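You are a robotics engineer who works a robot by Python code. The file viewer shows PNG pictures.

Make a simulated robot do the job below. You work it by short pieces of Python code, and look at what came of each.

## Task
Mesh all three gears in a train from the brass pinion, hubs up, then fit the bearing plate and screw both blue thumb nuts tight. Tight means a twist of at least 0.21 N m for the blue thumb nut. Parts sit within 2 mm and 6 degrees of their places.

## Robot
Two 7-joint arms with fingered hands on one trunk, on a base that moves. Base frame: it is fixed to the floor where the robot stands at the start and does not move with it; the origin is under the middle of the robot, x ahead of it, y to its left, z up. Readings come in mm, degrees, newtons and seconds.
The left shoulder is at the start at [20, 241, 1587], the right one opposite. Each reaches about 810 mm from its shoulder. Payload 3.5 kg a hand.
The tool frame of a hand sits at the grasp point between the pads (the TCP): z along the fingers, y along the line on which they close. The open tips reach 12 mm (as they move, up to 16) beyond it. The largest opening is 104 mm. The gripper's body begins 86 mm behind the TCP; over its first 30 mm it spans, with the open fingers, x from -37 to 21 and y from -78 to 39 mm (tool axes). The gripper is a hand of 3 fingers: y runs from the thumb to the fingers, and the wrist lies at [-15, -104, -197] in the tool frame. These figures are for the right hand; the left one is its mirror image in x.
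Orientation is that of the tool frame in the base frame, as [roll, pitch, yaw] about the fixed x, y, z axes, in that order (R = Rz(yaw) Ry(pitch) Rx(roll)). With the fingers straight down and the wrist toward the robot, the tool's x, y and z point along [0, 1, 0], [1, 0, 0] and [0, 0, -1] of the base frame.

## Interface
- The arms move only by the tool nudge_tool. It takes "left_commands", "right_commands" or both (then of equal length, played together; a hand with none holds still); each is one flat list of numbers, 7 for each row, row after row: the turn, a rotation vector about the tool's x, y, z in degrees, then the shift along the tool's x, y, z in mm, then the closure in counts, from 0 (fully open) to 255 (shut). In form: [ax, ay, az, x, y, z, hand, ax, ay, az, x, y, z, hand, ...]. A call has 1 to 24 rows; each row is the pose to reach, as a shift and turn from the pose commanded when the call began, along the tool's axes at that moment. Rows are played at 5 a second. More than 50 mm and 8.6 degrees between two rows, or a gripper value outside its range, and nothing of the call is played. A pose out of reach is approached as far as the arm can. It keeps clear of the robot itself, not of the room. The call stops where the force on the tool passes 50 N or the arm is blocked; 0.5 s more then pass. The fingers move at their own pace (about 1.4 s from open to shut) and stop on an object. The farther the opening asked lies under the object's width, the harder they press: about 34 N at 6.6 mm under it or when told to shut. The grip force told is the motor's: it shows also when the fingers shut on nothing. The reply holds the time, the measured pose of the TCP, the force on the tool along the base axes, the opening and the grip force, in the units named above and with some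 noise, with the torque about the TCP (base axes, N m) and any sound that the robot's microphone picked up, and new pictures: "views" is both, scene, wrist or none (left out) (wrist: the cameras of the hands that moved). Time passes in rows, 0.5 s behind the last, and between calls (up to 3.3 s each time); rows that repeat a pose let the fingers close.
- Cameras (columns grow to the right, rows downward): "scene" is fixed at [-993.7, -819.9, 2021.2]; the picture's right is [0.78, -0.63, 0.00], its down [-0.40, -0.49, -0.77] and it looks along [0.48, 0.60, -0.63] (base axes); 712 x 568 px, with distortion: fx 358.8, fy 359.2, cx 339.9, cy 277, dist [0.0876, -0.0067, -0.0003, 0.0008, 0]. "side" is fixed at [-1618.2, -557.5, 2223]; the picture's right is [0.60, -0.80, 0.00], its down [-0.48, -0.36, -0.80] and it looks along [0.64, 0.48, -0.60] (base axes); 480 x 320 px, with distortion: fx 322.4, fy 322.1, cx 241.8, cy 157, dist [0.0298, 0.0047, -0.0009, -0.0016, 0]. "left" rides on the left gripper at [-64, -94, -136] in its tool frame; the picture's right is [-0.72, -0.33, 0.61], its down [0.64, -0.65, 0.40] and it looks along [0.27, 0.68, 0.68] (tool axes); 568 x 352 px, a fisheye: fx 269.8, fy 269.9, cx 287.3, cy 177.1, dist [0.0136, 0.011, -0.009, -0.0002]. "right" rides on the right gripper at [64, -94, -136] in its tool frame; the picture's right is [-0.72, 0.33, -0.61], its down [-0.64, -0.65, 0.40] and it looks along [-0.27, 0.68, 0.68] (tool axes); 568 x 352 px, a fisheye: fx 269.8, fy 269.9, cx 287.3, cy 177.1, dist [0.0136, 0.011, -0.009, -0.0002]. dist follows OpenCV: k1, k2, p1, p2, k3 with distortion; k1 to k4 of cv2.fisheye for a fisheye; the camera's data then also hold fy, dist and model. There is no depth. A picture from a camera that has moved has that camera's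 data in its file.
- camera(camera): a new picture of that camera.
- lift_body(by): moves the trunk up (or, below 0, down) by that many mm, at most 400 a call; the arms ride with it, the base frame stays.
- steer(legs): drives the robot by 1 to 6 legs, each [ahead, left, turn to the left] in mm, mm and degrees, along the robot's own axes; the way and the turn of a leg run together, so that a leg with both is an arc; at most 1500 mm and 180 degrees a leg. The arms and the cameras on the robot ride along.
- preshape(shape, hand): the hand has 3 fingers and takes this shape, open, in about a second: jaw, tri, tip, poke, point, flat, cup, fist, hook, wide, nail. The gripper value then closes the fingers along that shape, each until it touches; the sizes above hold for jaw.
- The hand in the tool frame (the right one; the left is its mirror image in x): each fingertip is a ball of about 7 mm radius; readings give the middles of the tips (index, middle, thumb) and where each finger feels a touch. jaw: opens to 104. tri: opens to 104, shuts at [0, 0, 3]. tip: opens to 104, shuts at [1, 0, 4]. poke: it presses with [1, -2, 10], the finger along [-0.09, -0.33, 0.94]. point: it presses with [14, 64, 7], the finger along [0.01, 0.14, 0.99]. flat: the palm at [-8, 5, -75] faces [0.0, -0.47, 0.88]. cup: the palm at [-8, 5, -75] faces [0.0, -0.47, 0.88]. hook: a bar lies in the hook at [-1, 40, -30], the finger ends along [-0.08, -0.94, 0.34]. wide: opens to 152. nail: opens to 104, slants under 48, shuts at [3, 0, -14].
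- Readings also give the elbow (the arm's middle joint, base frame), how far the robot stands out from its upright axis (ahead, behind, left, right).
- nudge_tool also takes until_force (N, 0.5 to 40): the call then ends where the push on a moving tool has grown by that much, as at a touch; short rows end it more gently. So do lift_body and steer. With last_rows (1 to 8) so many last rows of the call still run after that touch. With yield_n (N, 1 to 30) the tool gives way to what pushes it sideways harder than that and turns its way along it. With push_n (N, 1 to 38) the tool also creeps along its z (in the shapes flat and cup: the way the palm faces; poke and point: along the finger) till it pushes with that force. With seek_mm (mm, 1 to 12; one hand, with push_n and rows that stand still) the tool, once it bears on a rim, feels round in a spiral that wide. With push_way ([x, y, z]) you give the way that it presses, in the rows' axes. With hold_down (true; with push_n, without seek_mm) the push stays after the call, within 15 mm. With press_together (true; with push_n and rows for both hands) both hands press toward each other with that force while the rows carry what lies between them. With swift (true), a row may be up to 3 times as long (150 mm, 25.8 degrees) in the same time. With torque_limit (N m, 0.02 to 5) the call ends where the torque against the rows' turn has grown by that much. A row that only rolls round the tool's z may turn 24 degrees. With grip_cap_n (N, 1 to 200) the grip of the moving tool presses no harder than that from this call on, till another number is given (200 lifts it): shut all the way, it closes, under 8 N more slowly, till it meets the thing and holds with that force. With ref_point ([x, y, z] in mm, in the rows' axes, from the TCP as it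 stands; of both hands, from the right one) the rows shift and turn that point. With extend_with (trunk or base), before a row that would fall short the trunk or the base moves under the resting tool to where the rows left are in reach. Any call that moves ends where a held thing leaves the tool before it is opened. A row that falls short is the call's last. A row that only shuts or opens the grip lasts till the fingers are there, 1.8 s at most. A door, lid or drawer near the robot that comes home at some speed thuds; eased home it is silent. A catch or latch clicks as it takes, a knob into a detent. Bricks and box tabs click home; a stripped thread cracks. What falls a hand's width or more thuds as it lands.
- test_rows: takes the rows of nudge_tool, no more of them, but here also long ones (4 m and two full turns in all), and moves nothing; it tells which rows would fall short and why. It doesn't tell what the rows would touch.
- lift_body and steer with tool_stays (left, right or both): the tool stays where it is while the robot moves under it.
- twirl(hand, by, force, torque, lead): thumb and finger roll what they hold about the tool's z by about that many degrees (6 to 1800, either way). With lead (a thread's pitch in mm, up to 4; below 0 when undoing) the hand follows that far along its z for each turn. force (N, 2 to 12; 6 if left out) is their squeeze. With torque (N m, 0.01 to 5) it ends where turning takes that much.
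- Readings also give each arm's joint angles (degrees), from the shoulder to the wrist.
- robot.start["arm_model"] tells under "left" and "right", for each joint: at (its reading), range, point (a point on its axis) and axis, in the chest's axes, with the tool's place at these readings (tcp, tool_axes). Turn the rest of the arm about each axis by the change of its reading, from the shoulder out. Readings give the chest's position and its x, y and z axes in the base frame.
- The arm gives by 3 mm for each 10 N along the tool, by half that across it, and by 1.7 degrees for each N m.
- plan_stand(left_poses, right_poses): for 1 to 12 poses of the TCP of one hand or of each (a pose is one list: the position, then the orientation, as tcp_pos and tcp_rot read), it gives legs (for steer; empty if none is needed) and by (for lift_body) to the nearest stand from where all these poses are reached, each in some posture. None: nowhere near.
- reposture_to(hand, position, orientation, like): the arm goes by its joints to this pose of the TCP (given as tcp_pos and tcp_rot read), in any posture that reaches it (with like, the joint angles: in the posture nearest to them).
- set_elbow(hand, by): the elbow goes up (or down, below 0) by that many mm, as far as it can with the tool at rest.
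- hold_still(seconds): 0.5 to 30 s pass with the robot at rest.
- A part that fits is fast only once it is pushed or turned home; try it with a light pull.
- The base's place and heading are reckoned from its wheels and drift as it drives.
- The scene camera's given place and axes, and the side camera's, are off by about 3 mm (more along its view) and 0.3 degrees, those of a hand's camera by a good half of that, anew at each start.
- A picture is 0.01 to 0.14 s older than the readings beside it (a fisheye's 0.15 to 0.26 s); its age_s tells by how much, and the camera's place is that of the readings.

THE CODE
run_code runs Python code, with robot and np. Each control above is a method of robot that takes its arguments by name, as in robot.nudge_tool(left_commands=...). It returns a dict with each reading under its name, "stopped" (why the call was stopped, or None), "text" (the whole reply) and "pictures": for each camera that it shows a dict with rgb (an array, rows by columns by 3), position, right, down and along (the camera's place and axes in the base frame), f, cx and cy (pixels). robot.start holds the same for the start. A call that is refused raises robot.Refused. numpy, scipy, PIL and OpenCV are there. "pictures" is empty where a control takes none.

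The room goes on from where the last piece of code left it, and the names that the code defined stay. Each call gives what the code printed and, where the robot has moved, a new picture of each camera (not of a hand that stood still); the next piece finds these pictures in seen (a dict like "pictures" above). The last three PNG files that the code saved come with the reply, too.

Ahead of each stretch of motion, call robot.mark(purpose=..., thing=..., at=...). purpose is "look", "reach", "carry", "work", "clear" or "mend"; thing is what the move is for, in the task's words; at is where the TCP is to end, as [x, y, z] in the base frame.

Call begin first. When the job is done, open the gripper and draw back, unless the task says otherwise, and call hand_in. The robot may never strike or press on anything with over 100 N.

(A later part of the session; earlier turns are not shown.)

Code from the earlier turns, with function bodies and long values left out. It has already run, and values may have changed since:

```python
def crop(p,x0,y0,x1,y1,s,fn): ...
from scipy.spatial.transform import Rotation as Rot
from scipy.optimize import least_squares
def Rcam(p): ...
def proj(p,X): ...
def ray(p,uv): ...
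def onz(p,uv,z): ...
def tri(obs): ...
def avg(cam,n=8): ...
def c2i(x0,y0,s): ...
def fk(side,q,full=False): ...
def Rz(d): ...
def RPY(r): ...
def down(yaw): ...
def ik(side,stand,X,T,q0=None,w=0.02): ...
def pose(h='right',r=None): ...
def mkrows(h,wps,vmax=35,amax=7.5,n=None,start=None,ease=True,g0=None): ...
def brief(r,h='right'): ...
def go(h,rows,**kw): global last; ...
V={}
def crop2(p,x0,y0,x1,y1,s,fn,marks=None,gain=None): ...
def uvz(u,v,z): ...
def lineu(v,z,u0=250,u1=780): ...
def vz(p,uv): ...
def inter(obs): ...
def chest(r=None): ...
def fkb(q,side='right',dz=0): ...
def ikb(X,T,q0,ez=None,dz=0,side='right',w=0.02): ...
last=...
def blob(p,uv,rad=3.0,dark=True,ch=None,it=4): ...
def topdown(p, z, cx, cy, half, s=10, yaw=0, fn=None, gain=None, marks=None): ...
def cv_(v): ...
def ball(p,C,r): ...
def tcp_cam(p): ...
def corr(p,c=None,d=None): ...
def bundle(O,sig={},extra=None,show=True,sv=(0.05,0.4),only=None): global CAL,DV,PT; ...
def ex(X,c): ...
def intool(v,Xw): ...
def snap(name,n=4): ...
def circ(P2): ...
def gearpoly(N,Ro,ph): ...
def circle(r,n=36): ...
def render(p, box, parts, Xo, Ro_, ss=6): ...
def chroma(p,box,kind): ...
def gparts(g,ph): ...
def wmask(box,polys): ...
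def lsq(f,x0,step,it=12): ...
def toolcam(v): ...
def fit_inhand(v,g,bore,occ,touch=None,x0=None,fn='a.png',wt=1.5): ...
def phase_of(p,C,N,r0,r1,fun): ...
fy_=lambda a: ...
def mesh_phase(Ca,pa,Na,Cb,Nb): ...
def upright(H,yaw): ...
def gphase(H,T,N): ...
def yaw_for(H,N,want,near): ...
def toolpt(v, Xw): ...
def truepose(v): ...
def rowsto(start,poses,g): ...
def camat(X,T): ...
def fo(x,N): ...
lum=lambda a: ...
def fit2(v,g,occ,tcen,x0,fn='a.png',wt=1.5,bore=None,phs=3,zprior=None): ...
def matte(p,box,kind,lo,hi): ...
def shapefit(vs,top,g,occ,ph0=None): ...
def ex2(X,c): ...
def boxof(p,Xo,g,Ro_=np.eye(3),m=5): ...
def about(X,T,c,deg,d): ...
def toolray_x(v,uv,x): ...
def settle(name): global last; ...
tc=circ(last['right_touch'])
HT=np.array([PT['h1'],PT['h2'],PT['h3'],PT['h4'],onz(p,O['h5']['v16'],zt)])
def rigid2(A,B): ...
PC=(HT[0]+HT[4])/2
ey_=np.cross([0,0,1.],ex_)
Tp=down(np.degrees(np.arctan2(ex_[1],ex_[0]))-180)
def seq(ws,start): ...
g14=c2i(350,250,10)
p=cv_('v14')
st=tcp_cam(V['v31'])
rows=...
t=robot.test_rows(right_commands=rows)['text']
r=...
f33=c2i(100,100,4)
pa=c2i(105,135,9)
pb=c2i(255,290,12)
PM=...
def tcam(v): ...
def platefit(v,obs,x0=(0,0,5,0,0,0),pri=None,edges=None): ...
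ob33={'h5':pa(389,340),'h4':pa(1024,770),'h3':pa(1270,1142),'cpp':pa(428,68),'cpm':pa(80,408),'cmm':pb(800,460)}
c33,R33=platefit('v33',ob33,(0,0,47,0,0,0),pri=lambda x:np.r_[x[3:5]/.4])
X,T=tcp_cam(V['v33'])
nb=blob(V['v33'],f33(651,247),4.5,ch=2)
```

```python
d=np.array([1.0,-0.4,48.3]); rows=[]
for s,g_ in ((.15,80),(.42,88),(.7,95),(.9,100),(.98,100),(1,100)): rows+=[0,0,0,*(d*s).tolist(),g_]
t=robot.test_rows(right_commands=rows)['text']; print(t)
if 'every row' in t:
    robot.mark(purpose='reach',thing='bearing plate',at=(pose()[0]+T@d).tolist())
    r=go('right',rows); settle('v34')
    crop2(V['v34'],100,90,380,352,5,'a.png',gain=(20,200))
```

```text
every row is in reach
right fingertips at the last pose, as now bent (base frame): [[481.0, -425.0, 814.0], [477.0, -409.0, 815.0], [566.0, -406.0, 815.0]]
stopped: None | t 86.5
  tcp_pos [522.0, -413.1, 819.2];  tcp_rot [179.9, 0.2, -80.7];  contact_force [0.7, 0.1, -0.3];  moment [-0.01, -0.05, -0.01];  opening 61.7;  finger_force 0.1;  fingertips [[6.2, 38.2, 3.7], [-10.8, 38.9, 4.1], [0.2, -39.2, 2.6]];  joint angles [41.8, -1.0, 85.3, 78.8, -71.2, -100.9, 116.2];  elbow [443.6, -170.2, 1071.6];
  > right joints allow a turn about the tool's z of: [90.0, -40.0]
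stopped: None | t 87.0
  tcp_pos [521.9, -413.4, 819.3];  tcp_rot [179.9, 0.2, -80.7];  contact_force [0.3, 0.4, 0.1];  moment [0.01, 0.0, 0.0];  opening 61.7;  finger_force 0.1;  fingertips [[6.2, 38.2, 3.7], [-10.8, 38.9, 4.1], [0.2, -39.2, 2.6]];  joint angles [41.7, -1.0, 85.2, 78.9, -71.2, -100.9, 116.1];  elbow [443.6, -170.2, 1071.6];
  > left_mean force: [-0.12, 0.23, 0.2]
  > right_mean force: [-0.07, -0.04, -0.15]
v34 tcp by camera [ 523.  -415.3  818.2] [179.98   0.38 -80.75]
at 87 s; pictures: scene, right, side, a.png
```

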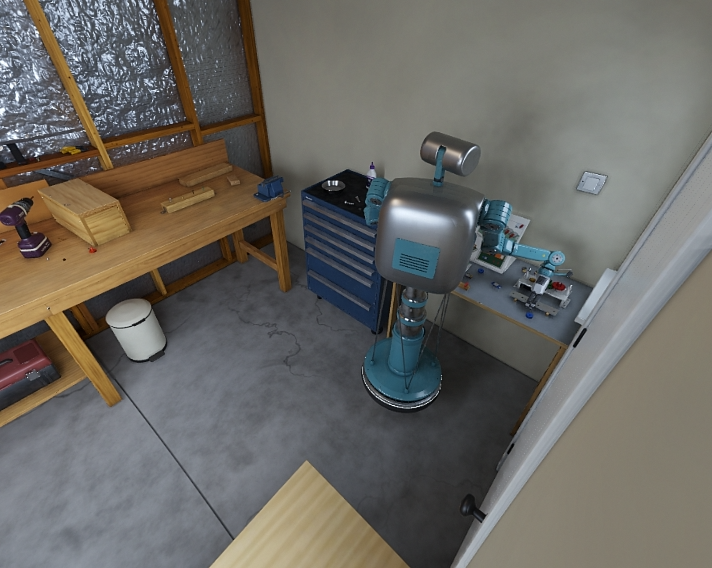

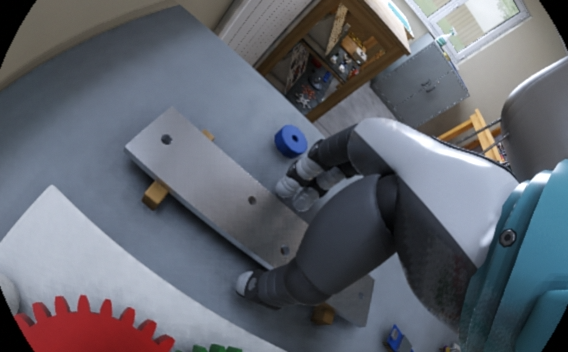

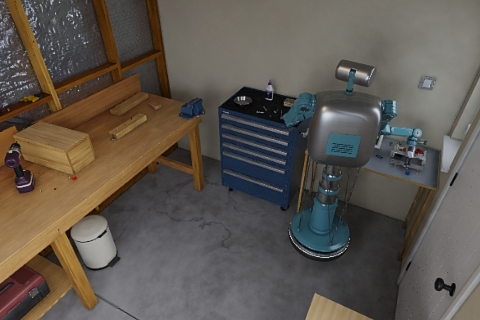

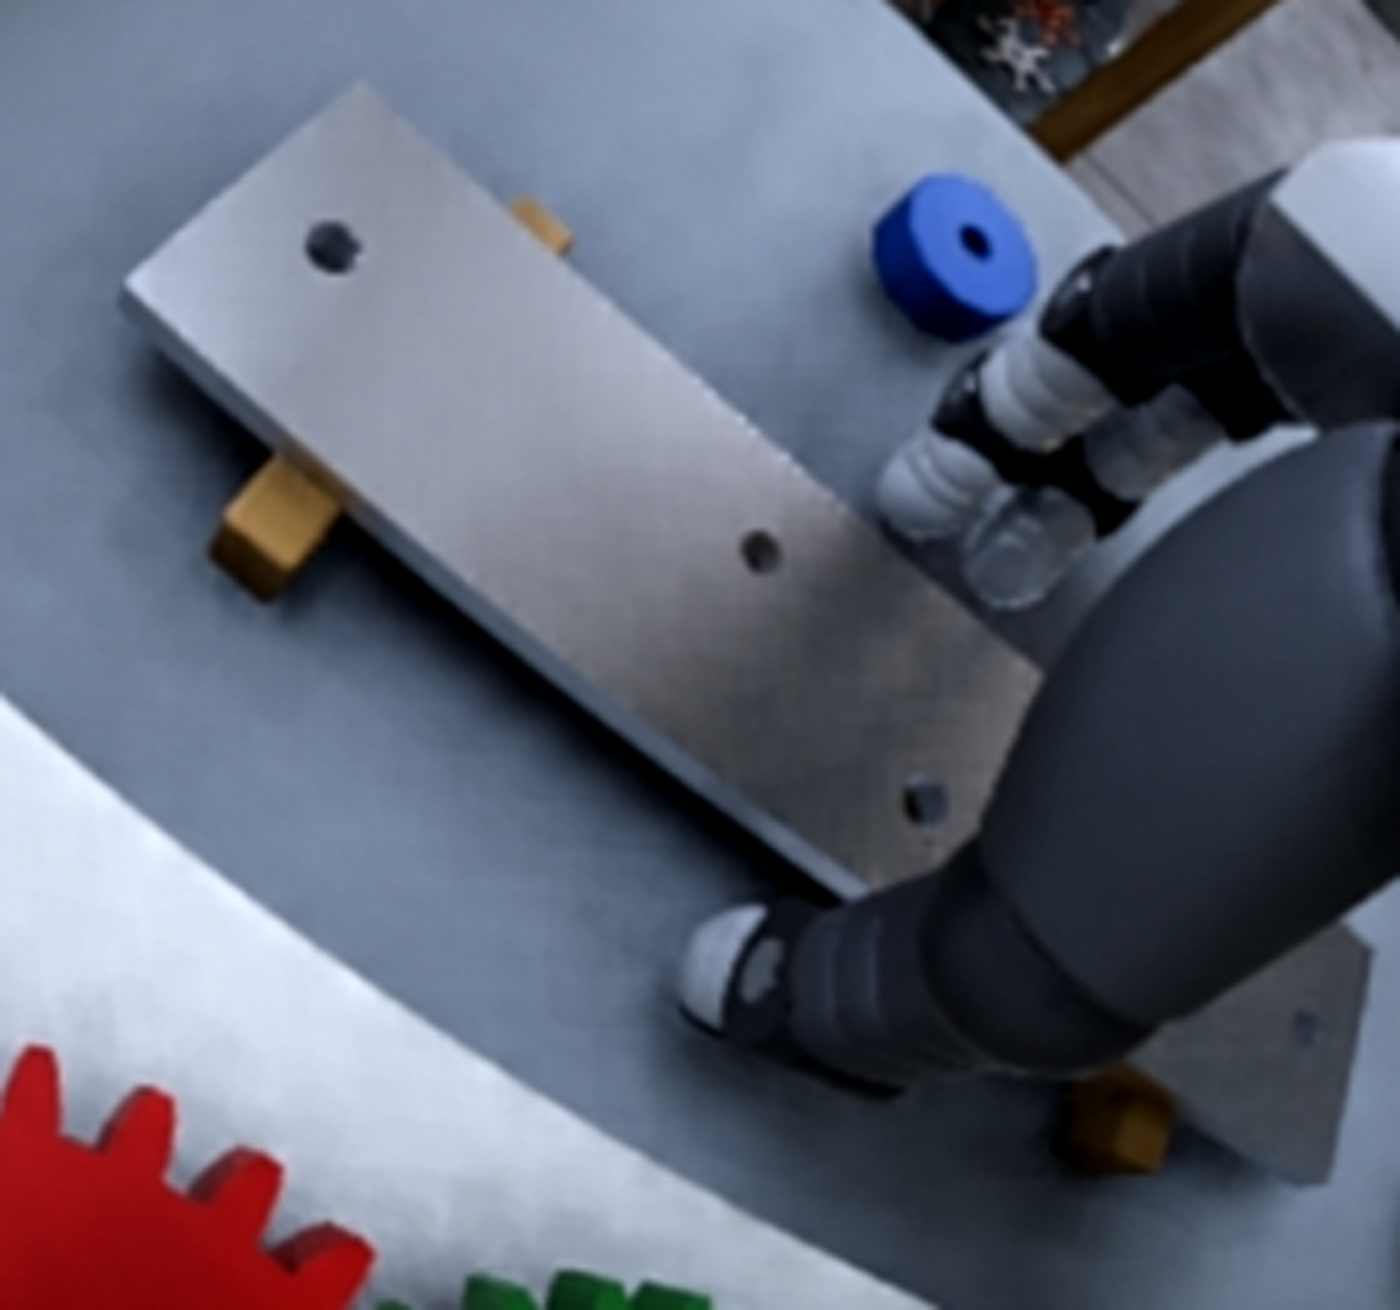

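```python
f34=c2i(100,90,5)
ob34={'h5':f34(333,247),'h4':f34(761,552),'h3':f34(925,800),'h1':f34(1306,1028),'cpp':f34(362,79),'cpm':f34(123,284),'cmm':f34(1328,1183),'cmp':f34(1372,950)}
c34,R34=platefit('v34',ob34,(0,0,0,0,0,0))
d=np.array([np.clip(c34[0]+1.3,-1.5,1.5),c34[1]+0.2,c34[2]+1.5]); print(d)
if np.abs(d).max()<3.5:
    robot.mark(purpose='reach',thing='bearing plate',at=(pose()[0]+T@d).tolist())
    r=go('right',[0,0,0,*d.tolist(),125, 0,0,0,*d.tolist(),255],grip_cap_n=22); settle('v35')
    crop2(V['v35'],100,90,380,352,5,'a.png',gain=(20,200))
```

```text
v34 plate in tool [-1.61 -0.19 -0.31  0.23  0.1   0.06] sd [0.12 0.16 0.21 0.45 0.16 0.11] res px [ 0.2  0.3 -0.  -0.1  0.2  0.2 -0.4 -0.2 -0.2  0.2 -0.  -0.4 -0.1  0.5
  0.4 -0.6]
[-0.30547816  0.01024747  1.18726301]
stopped: None | t 88.9
  tcp_pos [522.6, -412.3, 817.4];  tcp_rot [-180.0, 0.2, -80.8];  contact_force [0.3, 0.1, 1.0];  moment [0.01, 0.01, 0.03];  opening 25.1;  finger_force 21.9;  fingertips [[6.0, 11.2, 1.2], [-10.7, 14.7, 0.5], [2.0, -4.7, -1.8]];  joint angles [41.7, -0.9, 85.3, 78.7, -71.1, -100.8, 116.3];  elbow [443.6, -170.2, 1071.6];
  > right_touch: [[6.0, 7.3, -0.8], -, [2.8, -1.0, -0.2]]
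  > right joints allow a turn about the tool's z of: [90.0, -40.0]
stopped: None | t 89.4
  tcp_pos [521.6, -412.9, 819.7];  tcp_rot [179.9, 0.1, -80.8];  contact_force [-1.7, -0.4, 3.3];  moment [0.0, 0.05, 0.01];  opening 13.8;  finger_force 21.9;  fingertips [[5.4, 8.6, 2.0], [-10.9, 11.1, 2.4], [1.6, -5.8, -0.6]];  joint angles [41.7, -0.9, 85.2, 78.9, -71.3, -100.9, 116.2];  elbow [443.6, -170.2, 1071.6];
  > left_mean force: [-0.32, -0.03, 0.07]
  > right_mean force: [-0.75, -0.13, 2.12]
  > right_touch: [[3.8, 4.9, 1.7], [-12.5, 6.2, 0.7], [0.8, -1.0, 0.5]]
v35 tcp by camera [ 522.6 -415.7  818.5] [179.95   0.29 -80.78]
at 89 s; pictures: scene, right, side, a.png
```

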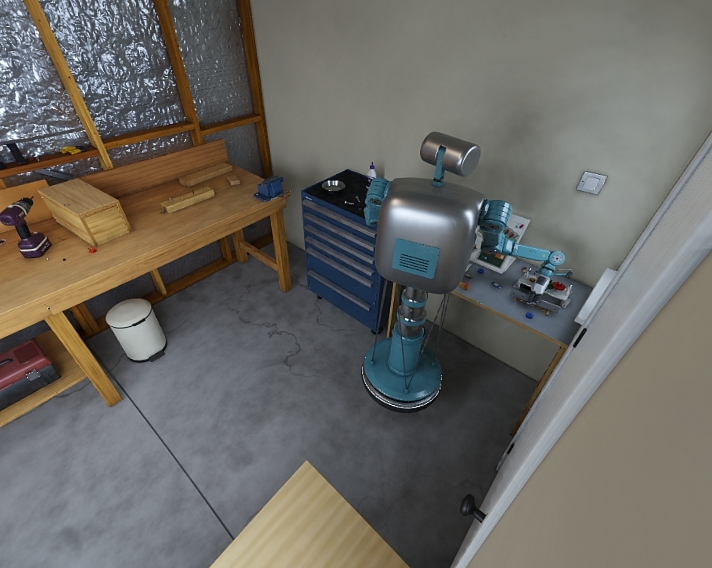

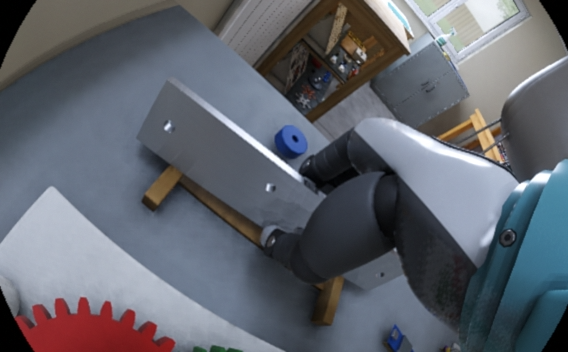

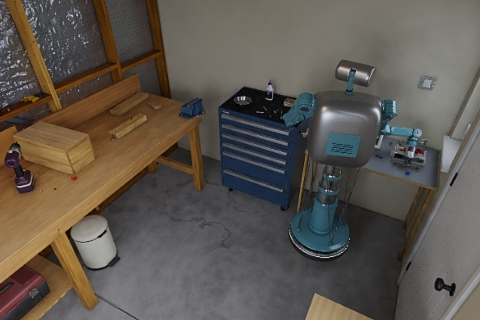

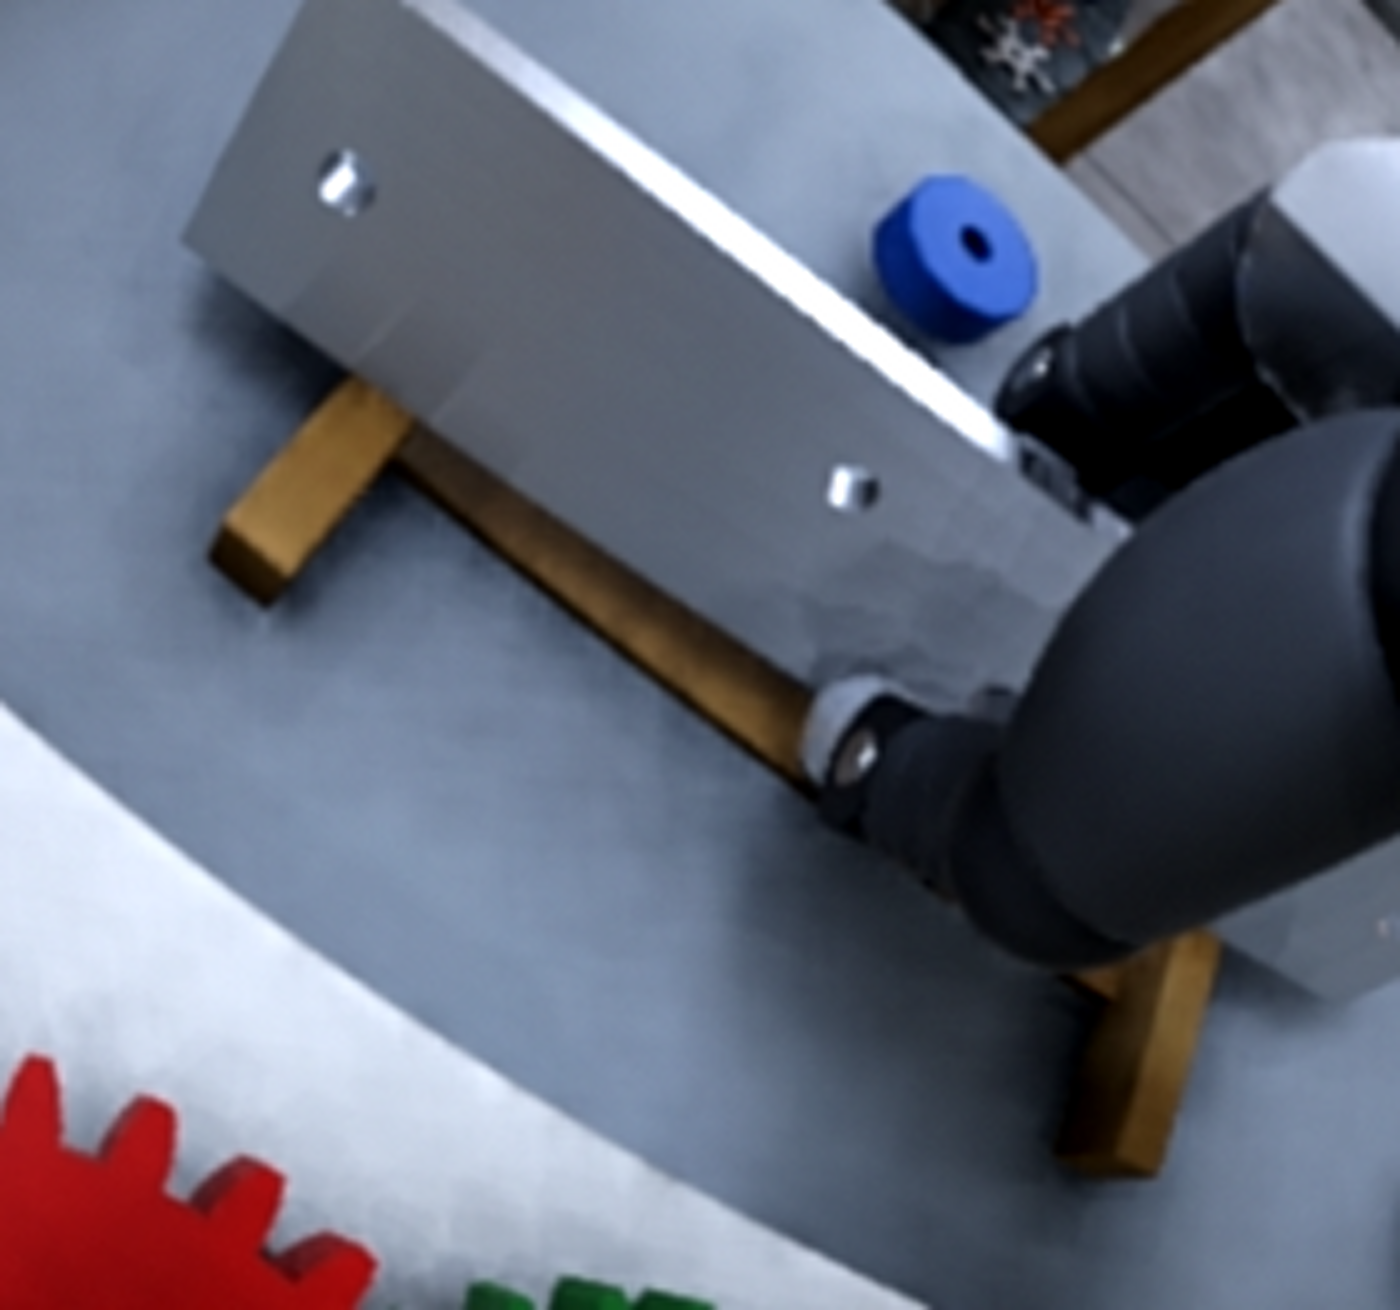

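```python
crop2(V['v35'],130,70,210,170,9,'a.png',gain=(20,220)); crop2(V['v35'],305,245,410,330,9,'b.png',gain=(20,200))
ob35={'h5':f34(346,183),'h4':f34(853,488),'cpm':f34(181,241),'cmm':f34(1328,1003)}
c35,R35=platefit('v35',ob35,(0,0,-17,-90,0,0))
p=tcam('v35')
def onplane(p,uv,ax,val):
    d=ray(p,uv); return p['position']+d*(val-p['position'][ax])/d[ax]
zr=c34[2]+6-0.3
print('rest top corners',[np.round(onplane(p,f34(*uv),2,zr),1) for uv in ((224,522),(281,571),(1160,1176),(1108,1160))])
print('rest foot',[np.round(onplane(p,f34(*uv),2,20),1) for uv in ((208,553),(266,606))])
p4=tcam('v34'); print('far ends',[np.round(onplane(p4,f34(*uv),2,zr),1) for uv in ((525,196),(572,237))])
print('bar',[np.round(onplane(p,f34(*uv),2,z),1) for z in (6,9,12) for uv in ((410,465),(800,780))])
crop2(V['v35'],135,150,280,260,9,'c.png',gain=(10,170))
```

```text
v35 plate in tool [ -0.2    5.46 -16.68 -75.94   4.67  -4.77] sd [0.13 0.28 0.31 0.71 0.22 0.1 ] res px [ 0.6 -0.1 -0.5  0.3 -0.4 -0.1  0.3 -0.1]
rest top corners [array([ 77. , -33.1,   5.4]), array([ 68.7, -33.1,   5.4]), array([-74.9, -32.7,   5.4]), array([-64.2, -34.5,   5.4])]
rest foot [array([ 77.5, -31.4,  20. ]), array([ 68.1, -31.8,  20. ])]
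far ends [array([77.1, 31.1,  5.4]), array([68.5, 31.2,  5.4])]
bar [array([ 65. , -11.9,   6. ]), array([  2.8, -12.3,   6. ]), array([ 65. , -10.2,   9. ]), array([  1.5, -10.7,   9. ]), array([65.1, -8.5, 12. ]), array([ 0.2, -9. , 12. ])]
at 89 s; pictures: a.png, b.png, c.png
```

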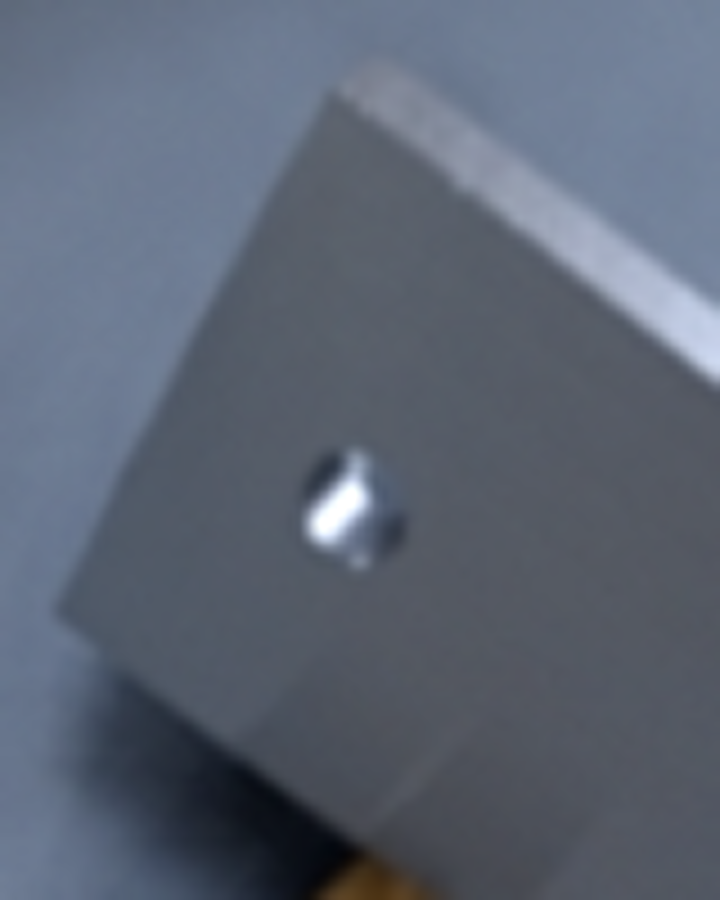

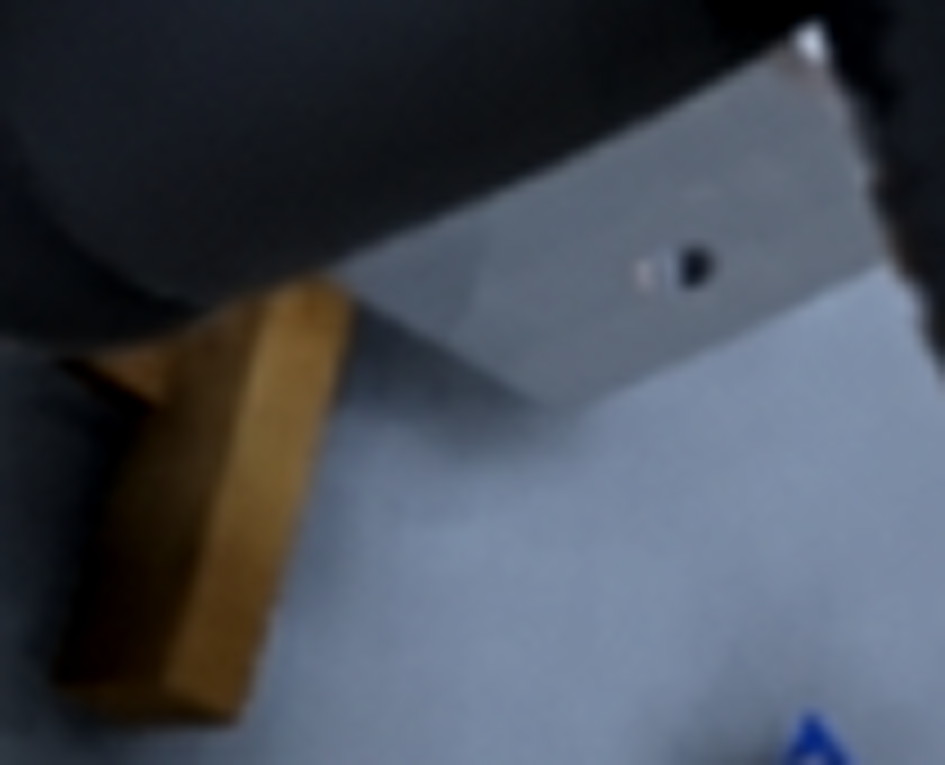

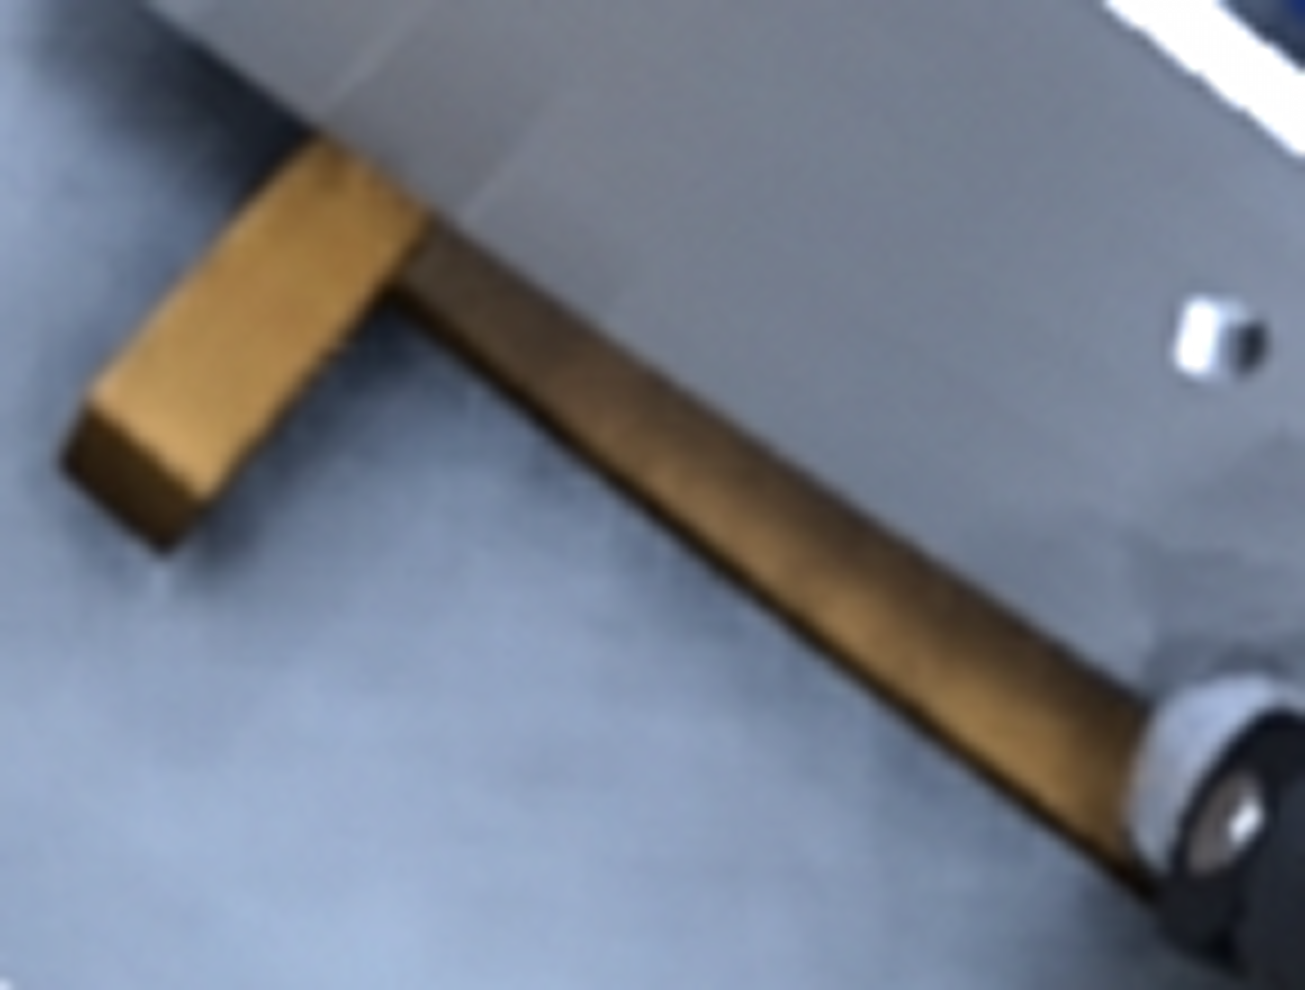

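```python
p=tcam('v35')
for name,uv,rpx in (('tip',(272,238),12),('IP',(283,246),17),('MCP',(318,256),27),('thenar',(350,224),42),('base',(385,200),35)):
    for x in (0,-8):
        q=onplane(p,uv,0,x); print(name,x,np.round(q),'r',round(np.linalg.norm(q-p['position'])*rpx/270))
X,T=tcp_cam(V['v35'])
for k in ('s1','s2','s3','p1','p2','cFR'): print(k,np.round(T.T@(PT[k]-X)))
print('deck edge in tool',[np.round(onplane(p,uv,2,-(848.5-X[2]))) for uv in ((100,231),(200,305),(280,350))])
print('green teeth',np.round(onplane(p,(216,345),2,-(867.5-X[2]))),'red',np.round(onplane(p,(130,309),2,-(877.5-X[2]))))
for dy,ax in ((-18,0),(-18,-6),(-18,-12),(-18,6),(-18,12)):
    print(dy,ax,robot.test_rows(right_commands=[0,0,0,0,0,-4,255, ax,0,0,0,dy,-4,255, ax,0,0,0,dy,-36,255])['text'])
```

```text
tip 0 [-0. -6. -0.] r 8
tip -8 [-8.  5. 17.] r 9
IP 0 [  0. -17. -18.] r 10
IP -8 [-8. -8. -3.] r 11
MCP 0 [ -0. -32. -52.] r 12
MCP -8 [ -8. -24. -41.] r 14
thenar 0 [  0. -19. -67.] r 18
thenar -8 [ -8. -10. -59.] r 21
base 0 [  0. -13. -85.] r 15
base -8 [ -8.  -3. -79.] r 17
s1 [ -25. -123.  -78.]
s2 [  11. -109.  -78.]
s3 [  50. -117.  -78.]
p1 [ -89. -116.  -92.]
p2 [  92. -116.  -93.]
cFR [104. -71. -29.]
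deck edge in tool [array([ 78., -72., -30.]), array([ 30., -72., -30.]), array([-14., -72., -30.])]
green teeth [ 25. -85. -49.] red [ 55. -89. -59.]
-18 0 every row is in reach
right fingertips at the last pose, as now bent (base frame): [[532.0, -416.0, 851.0], [527.0, -401.0, 851.0], [546.0, -410.0, 854.0]]
-18 -6 every row is in reach
right fingertips at the last pose, as now bent (base frame): [[532.0, -416.0, 852.0], [527.0, -401.0, 852.0], [546.0, -410.0, 853.0]]
-18 -12 every row is in reach
right fingertips at the last pose, as now bent (base frame): [[532.0, -416.0, 853.0], [527.0, -401.0, 854.0], [546.0, -410.0, 853.0]]
-18 6 every row is in reach
right fingertips at the last pose, as now bent (base frame): [[532.0, -416.0, 850.0], [528.0, -401.0, 850.0], [546.0, -410.0, 855.0]]
-18 12 every row is in reach
right fingertips at the last pose, as now bent (base frame): [[533.0, -416.0, 849.0], [528.0, -401.0, 849.0], [546.0, -410.0, 855.0]]
at 89 s; pictures: scene, side
```

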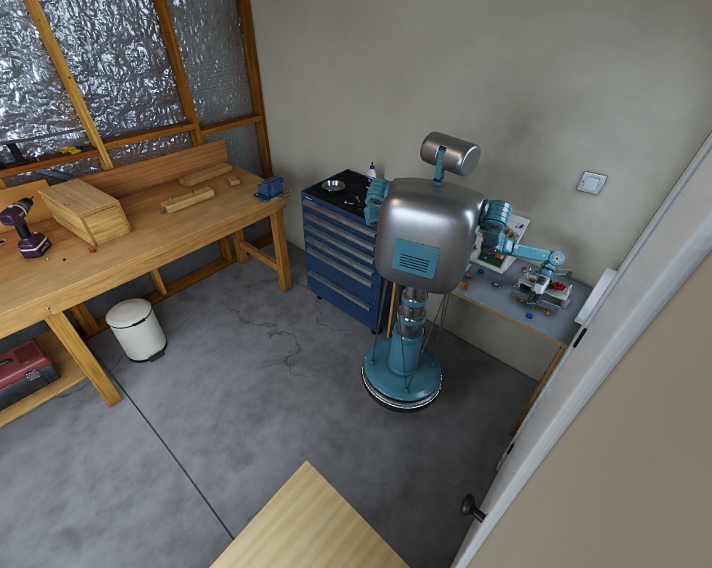

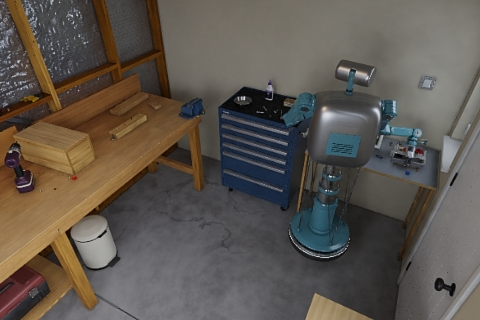

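```python
def attitude(c,R,T=None):
    e=R[:,0]; up=R[:,1]; low=c+R@[0,-22.3,3]
    print('long axis',np.round(e,3),'width axis',np.round(up,3),'lower edge middle',np.round(low,1))
    if T is not None:
        print(' world: yaw %.1f'%np.degrees(np.arctan2((T@e)[1],(T@e)[0])),'pitch %.1f'%np.degrees(np.arcsin((T@e)[2])),'lean to fingers %.1f'%np.degrees(np.arcsin((T@up)@ey_)))
    return low
X,T=tcp_cam(V['v35']); low=attitude(c35,R35,T); print('lower edge world',X+T@low,(X+T@low-PC)@ey_)
REST=X+T@np.array([1.0,-0.8,5.4]); print('rest centre top',REST)
az=np.degrees(np.arctan2(R35[1,0],R35[0,0])); print(az)
rows=[]
for s,z in ((0,-2),(.12,-4),(.4,-4.5),(.7,-4.5),(.92,-4.5),(1,-4.5)): rows+=[5*s,0,-az*s,0,-20*s,z,255]
print(Rot.from_rotvec(np.radians([5,0,0])).as_matrix()@R35[:,1])
t=robot.test_rows(right_commands=rows)['text']; print(t)
if 'every row' in t:
    robot.mark(purpose='mend',thing='bearing plate',at=(X+T@np.array([0,-20,-4.5])).tolist())
    r=go('right',rows,grip_cap_n=16,until_force=8); settle('v36')
    crop2(V['v36'],110,60,420,340,4.6,'a.png',gain=(20,200))
```

```text
long axis [ 0.994 -0.107 -0.012] width axis [ 0.014  0.241 -0.97 ] lower edge middle [-0.2  3.   5.7]
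 world: yaw -74.6 pitch 0.4 lean to fingers 13.9
lower edge world [ 519.63548924 -415.97473633  812.83274539] 3.683309777377482
rest centre top [ 523.56314287 -416.55666632  813.11208198]
-6.157366039108448
[ 0.01431538  0.32458048 -0.94574975]
every row is in reach
right fingertips at the last pose, as now bent (base frame): [[533.0, -415.0, 819.0], [531.0, -399.0, 819.0], [548.0, -410.0, 823.0]]
stopped: None | t 91.0
  tcp_pos [540.8, -409.7, 822.7];  tcp_rot [-175.2, 0.6, -87.1];  contact_force [-1.5, 0.3, -0.7];  moment [-0.01, -0.03, -0.01];  opening 8.8;  finger_force 16.4;  fingertips [[5.2, 8.6, 2.6], [-11.3, 10.0, 3.5], [1.2, -7.1, 1.3]];  joint angles [44.4, 0.7, 87.3, 78.8, -68.4, -101.1, 120.1];  elbow [457.3, -175.5, 1079.7];
  > right_touch: [[4.8, 4.2, 1.6], [-11.1, 5.2, 1.9], [1.1, -1.4, 2.3]]
  > right joints allow a turn about the tool's z of: [100.0, -50.0]
stopped: None | t 91.5
  tcp_pos [541.0, -409.7, 822.8];  tcp_rot [-175.2, 0.6, -87.0];  contact_force [0.1, 0.3, -1.2];  moment [-0.02, 0.01, 0.02];  opening 8.7;  finger_force 15.7;  fingertips [[5.2, 8.6, 2.6], [-11.3, 10.0, 3.5], [1.2, -7.1, 1.3]];  joint angles [44.4, 0.7, 87.3, 78.8, -68.4, -101.1, 120.0];  elbow [457.3, -175.5, 1079.7];
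  > left_mean force: [0.1, -0.19, -0.1]
  > right_mean force: [0.16, 0.07, -1.06]
  > right_touch: [[5.7, 3.1, 2.6], [-10.5, 4.8, 1.8], [1.1, -1.5, 1.9]]
v36 tcp by camera [ 542.9 -412.5  821.5] [-175.25    0.58  -86.92]
at 91 s; pictures: scene, right, side, a.png
```

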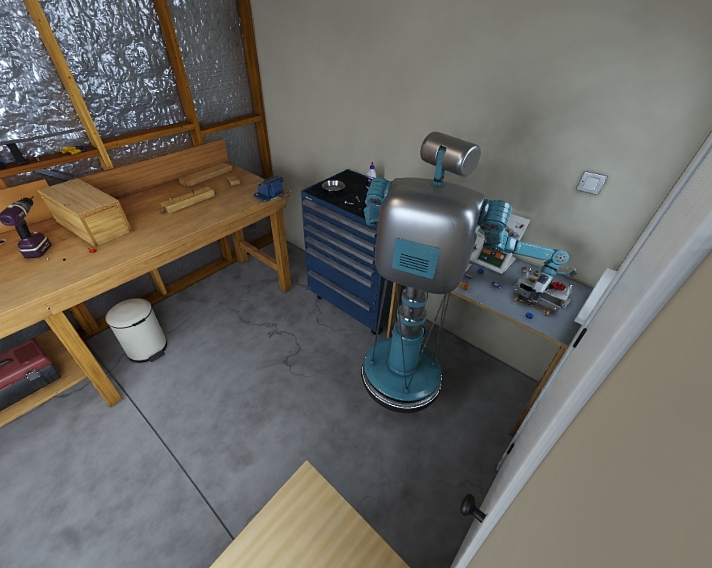

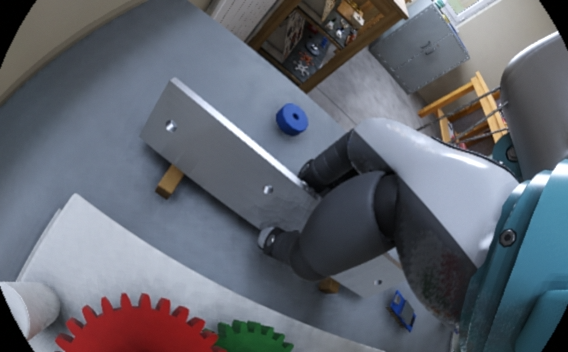

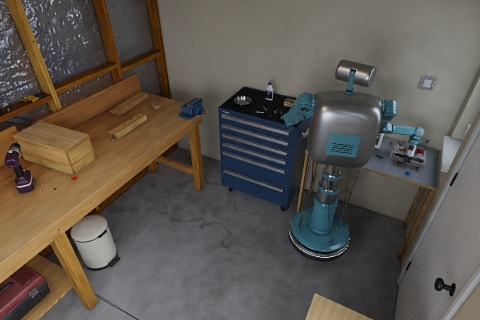

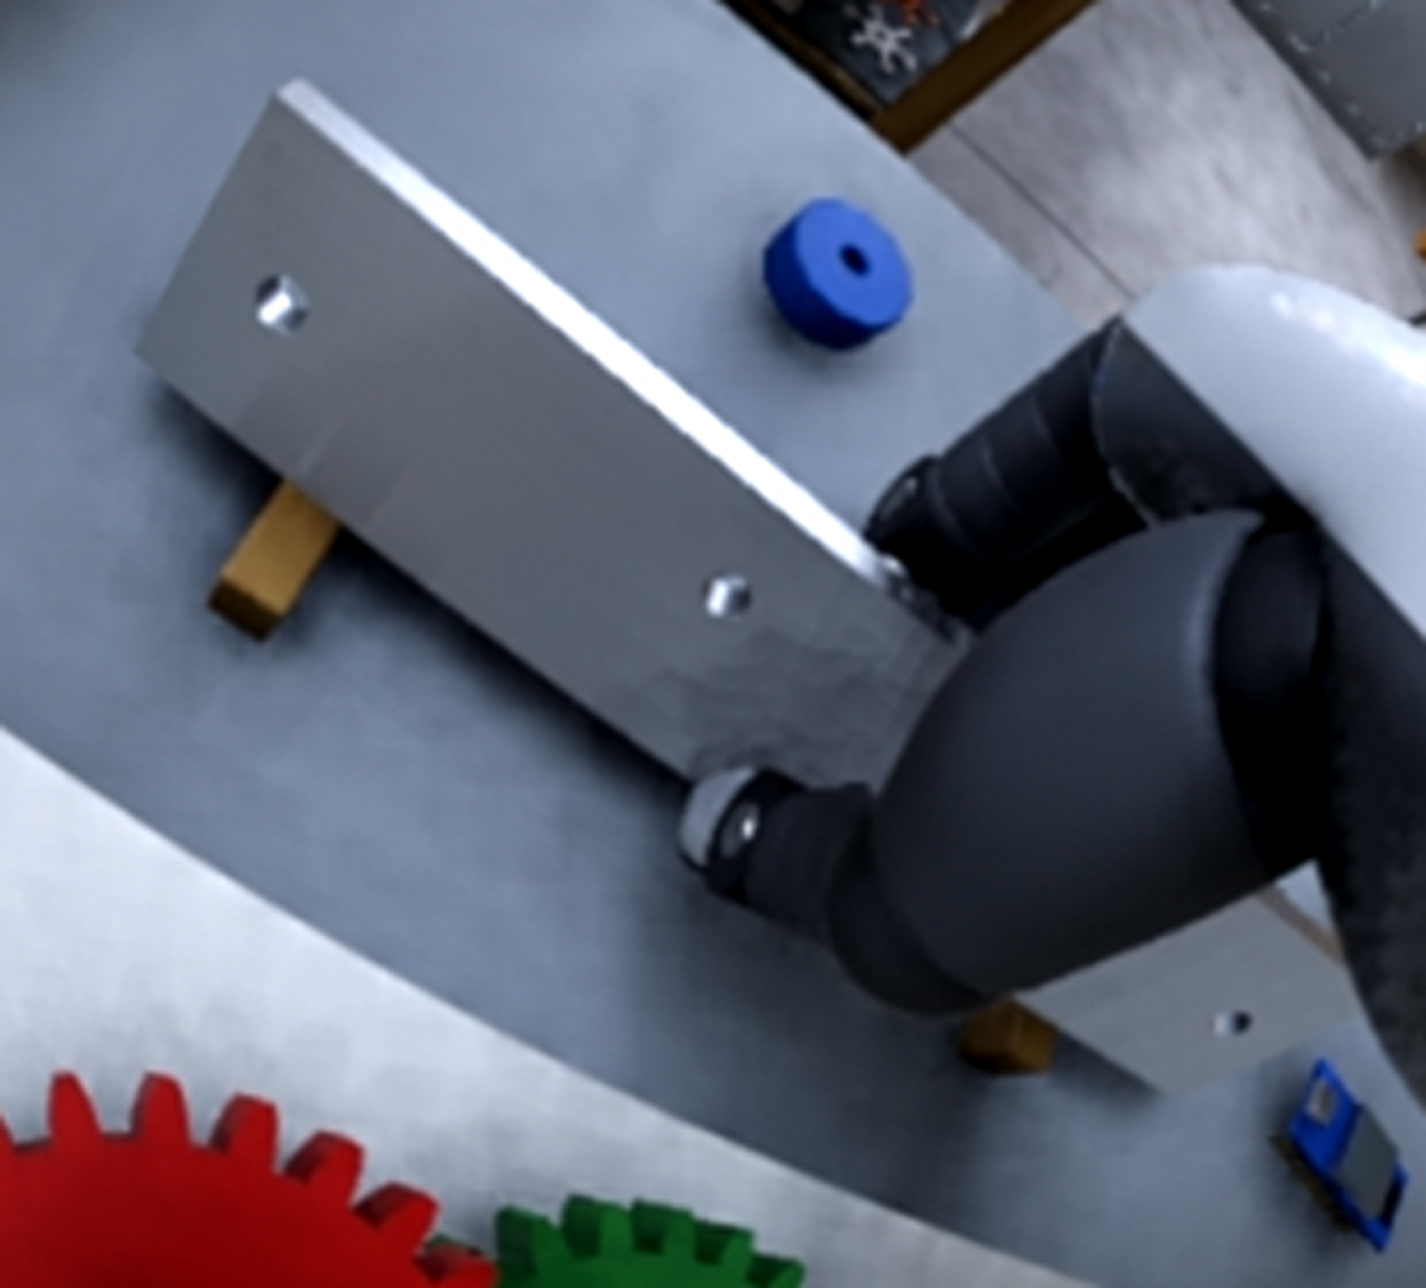

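```python
import inspect
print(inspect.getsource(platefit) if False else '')
f=c2i(110,60,4.6)
obs={'h5':f(281,303),'h4':f(727,595),'h1':f(1232,1022),'cpp':f(275,94),'cpm':f(135,352),'cmm':f(1165,1093)}
print(obs)
print(PM)
crop2(V['v36'],110,60,420,340,4.6,'a.png')
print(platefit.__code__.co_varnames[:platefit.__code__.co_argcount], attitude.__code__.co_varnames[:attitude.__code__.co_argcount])
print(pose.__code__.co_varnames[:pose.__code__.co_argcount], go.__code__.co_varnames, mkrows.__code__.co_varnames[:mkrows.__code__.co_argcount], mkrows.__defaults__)
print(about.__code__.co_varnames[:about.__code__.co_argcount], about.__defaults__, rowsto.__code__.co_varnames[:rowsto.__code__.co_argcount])
```

```text
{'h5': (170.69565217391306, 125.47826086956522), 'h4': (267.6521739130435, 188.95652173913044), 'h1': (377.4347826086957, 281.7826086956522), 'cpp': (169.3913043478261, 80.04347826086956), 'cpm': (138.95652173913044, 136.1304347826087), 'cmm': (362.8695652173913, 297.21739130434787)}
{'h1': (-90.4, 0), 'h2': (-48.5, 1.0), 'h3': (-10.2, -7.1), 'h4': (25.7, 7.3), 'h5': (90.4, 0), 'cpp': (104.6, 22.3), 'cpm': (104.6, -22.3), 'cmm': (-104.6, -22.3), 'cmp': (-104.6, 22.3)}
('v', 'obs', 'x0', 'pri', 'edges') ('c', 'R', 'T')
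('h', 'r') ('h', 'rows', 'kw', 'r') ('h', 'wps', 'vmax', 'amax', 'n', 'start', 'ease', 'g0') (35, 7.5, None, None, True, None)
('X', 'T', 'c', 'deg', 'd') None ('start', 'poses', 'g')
at 91 s; pictures: a.png
```

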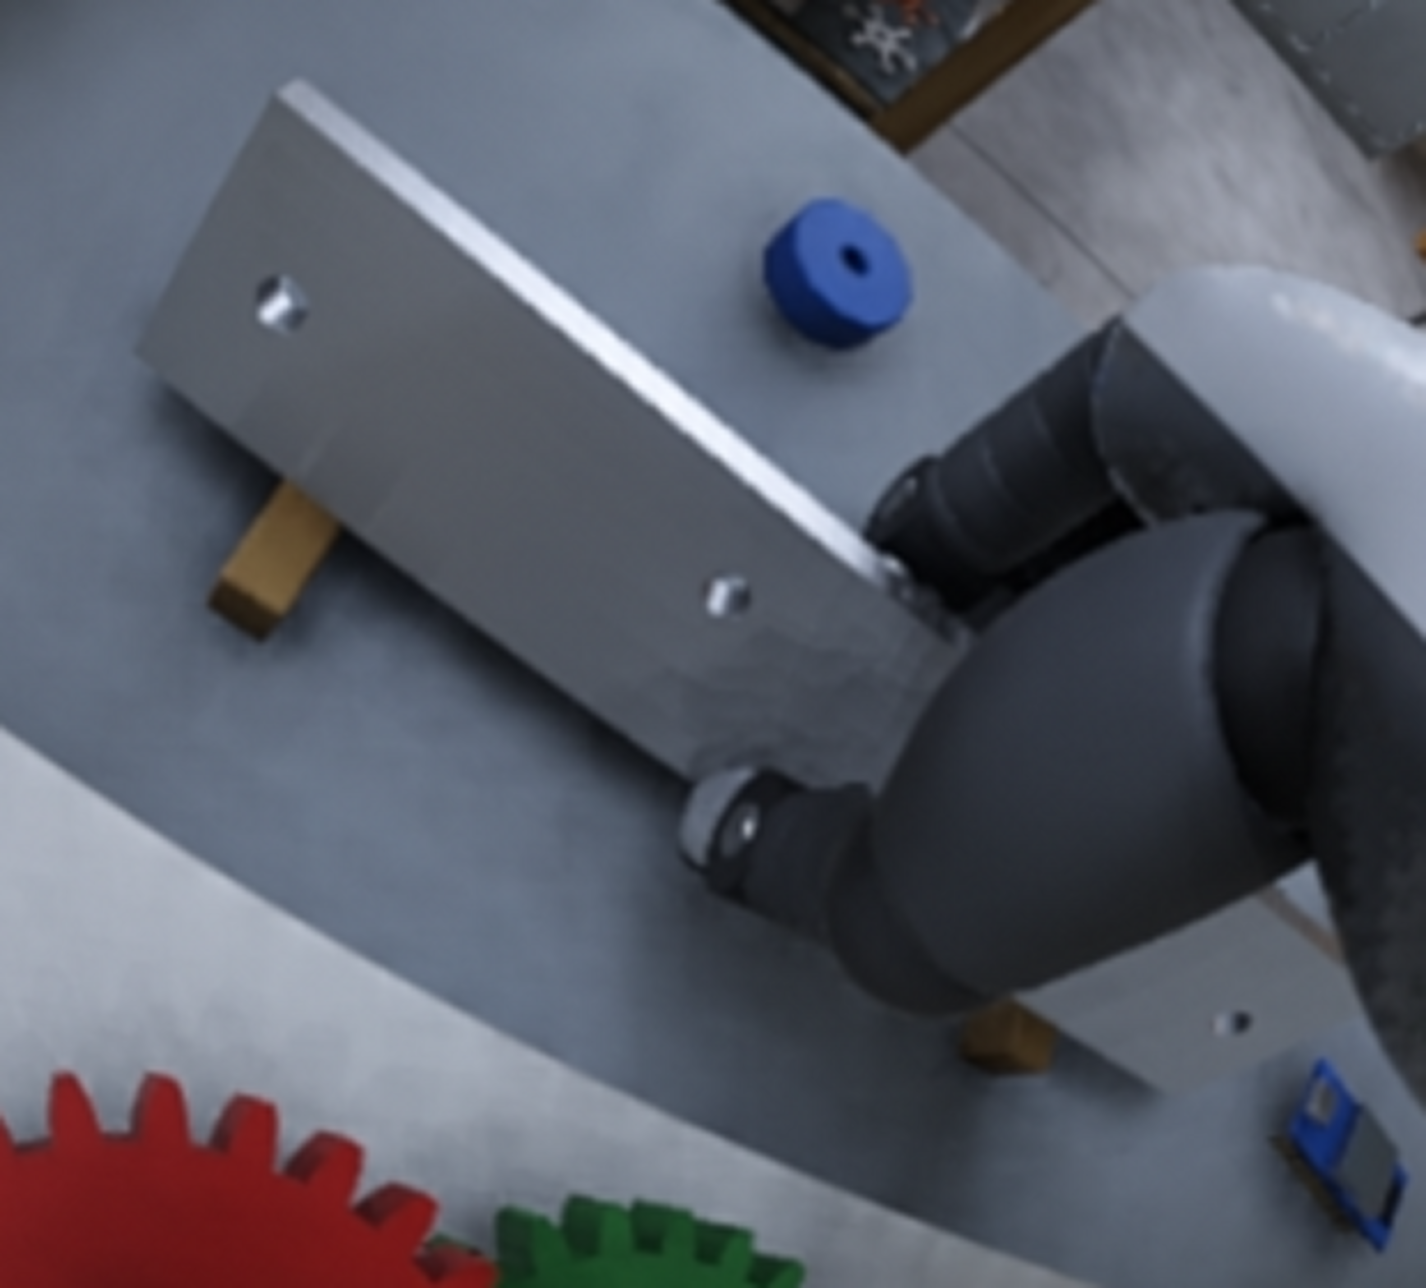

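```python
res=platefit('v36',obs,(0,5,-17,-80,0,0))
print(res)
c,R=res[:2]
X,T=pose('right',last) if False else (None,None)
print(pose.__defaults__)
print(pose('right'))
X,T=pose('right')[:2]
print(attitude(c,R,T))
print(last['text'])
```

```text
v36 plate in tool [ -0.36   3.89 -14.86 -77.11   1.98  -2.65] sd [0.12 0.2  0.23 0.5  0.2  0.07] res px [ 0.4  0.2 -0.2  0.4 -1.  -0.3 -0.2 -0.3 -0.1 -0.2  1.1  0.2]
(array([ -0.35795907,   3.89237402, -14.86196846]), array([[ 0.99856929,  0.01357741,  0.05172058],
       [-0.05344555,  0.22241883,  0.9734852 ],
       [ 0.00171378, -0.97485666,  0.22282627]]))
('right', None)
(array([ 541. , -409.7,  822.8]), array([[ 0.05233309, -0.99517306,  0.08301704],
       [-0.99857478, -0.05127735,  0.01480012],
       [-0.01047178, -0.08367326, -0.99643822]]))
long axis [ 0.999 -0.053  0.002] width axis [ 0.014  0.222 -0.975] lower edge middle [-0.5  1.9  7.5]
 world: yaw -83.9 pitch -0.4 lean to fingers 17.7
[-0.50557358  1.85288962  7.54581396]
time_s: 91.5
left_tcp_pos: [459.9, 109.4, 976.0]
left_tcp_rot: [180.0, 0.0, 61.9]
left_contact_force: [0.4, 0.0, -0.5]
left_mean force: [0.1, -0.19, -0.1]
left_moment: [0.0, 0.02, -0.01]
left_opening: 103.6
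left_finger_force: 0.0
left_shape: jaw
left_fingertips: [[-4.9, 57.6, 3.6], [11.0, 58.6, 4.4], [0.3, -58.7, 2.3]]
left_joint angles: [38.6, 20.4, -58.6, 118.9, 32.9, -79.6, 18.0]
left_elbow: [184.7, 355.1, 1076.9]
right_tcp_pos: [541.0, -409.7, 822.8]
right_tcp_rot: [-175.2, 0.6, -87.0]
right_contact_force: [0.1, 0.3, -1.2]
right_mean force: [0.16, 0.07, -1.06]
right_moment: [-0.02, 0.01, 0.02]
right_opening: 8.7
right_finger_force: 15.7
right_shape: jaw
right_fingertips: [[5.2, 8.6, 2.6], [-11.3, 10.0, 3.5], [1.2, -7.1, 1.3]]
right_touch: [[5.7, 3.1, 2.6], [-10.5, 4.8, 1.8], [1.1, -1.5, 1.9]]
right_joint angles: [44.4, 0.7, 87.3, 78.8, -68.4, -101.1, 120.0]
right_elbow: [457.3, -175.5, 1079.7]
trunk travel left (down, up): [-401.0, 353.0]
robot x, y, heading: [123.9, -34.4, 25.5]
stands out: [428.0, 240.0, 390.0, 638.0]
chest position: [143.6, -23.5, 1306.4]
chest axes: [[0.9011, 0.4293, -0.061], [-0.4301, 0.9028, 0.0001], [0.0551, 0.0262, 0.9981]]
at 91 s; pictures: none, as the robot has not moved
```

```python
crop2(V['v36'],140,150,200,210,14,'a.png',gain=1.5)
crop2(V['v36'],305,260,365,320,14,'b.png',gain=1.8)
p=V['v36']
print(p.keys())
tc=tcp_cam(p); print(tc)
```

```text
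Traceback (most recent call last):
  File "code83", line 1, in <module>
    crop2(V['v36'],140,150,200,210,14,'a.png',gain=1.5)
    ~~~~~^^^^^^^^^^^^^^^^^^^^^^^^^^^^^^^^^^^^^^^^^^^^^^
  File "code11", line 4, in crop2
    if gain: im=np.clip((im-gain[0])*255/(gain[1]-gain[0]),0,255)
                            ~~~~^^^
TypeError: 'float' object is not subscriptable
at 91 s; pictures: none, as the robot has not moved
```

```python
crop2(V['v36'],140,150,200,210,14,'a.png',gain=(0,160))
crop2(V['v36'],305,260,365,320,14,'b.png',gain=(0,130))
p=V['v36']
print(p.keys())
tc=tcp_cam(p); print(tc)
```

```text
dict_keys(['position', 'right', 'down', 'along', 'f', 'cx', 'cy', 'fy', 'dist', 'model', 'age_s', 'rgb', 'tcp'])
(array([ 542.884088  , -412.53811431,  821.48678482]), array([[ 0.05368714, -0.99517826,  0.08208485],
       [-0.99850581, -0.05266375,  0.01458361],
       [-0.0101904 , -0.08274515, -0.99651864]]))
at 91 s; pictures: a.png, b.png
```

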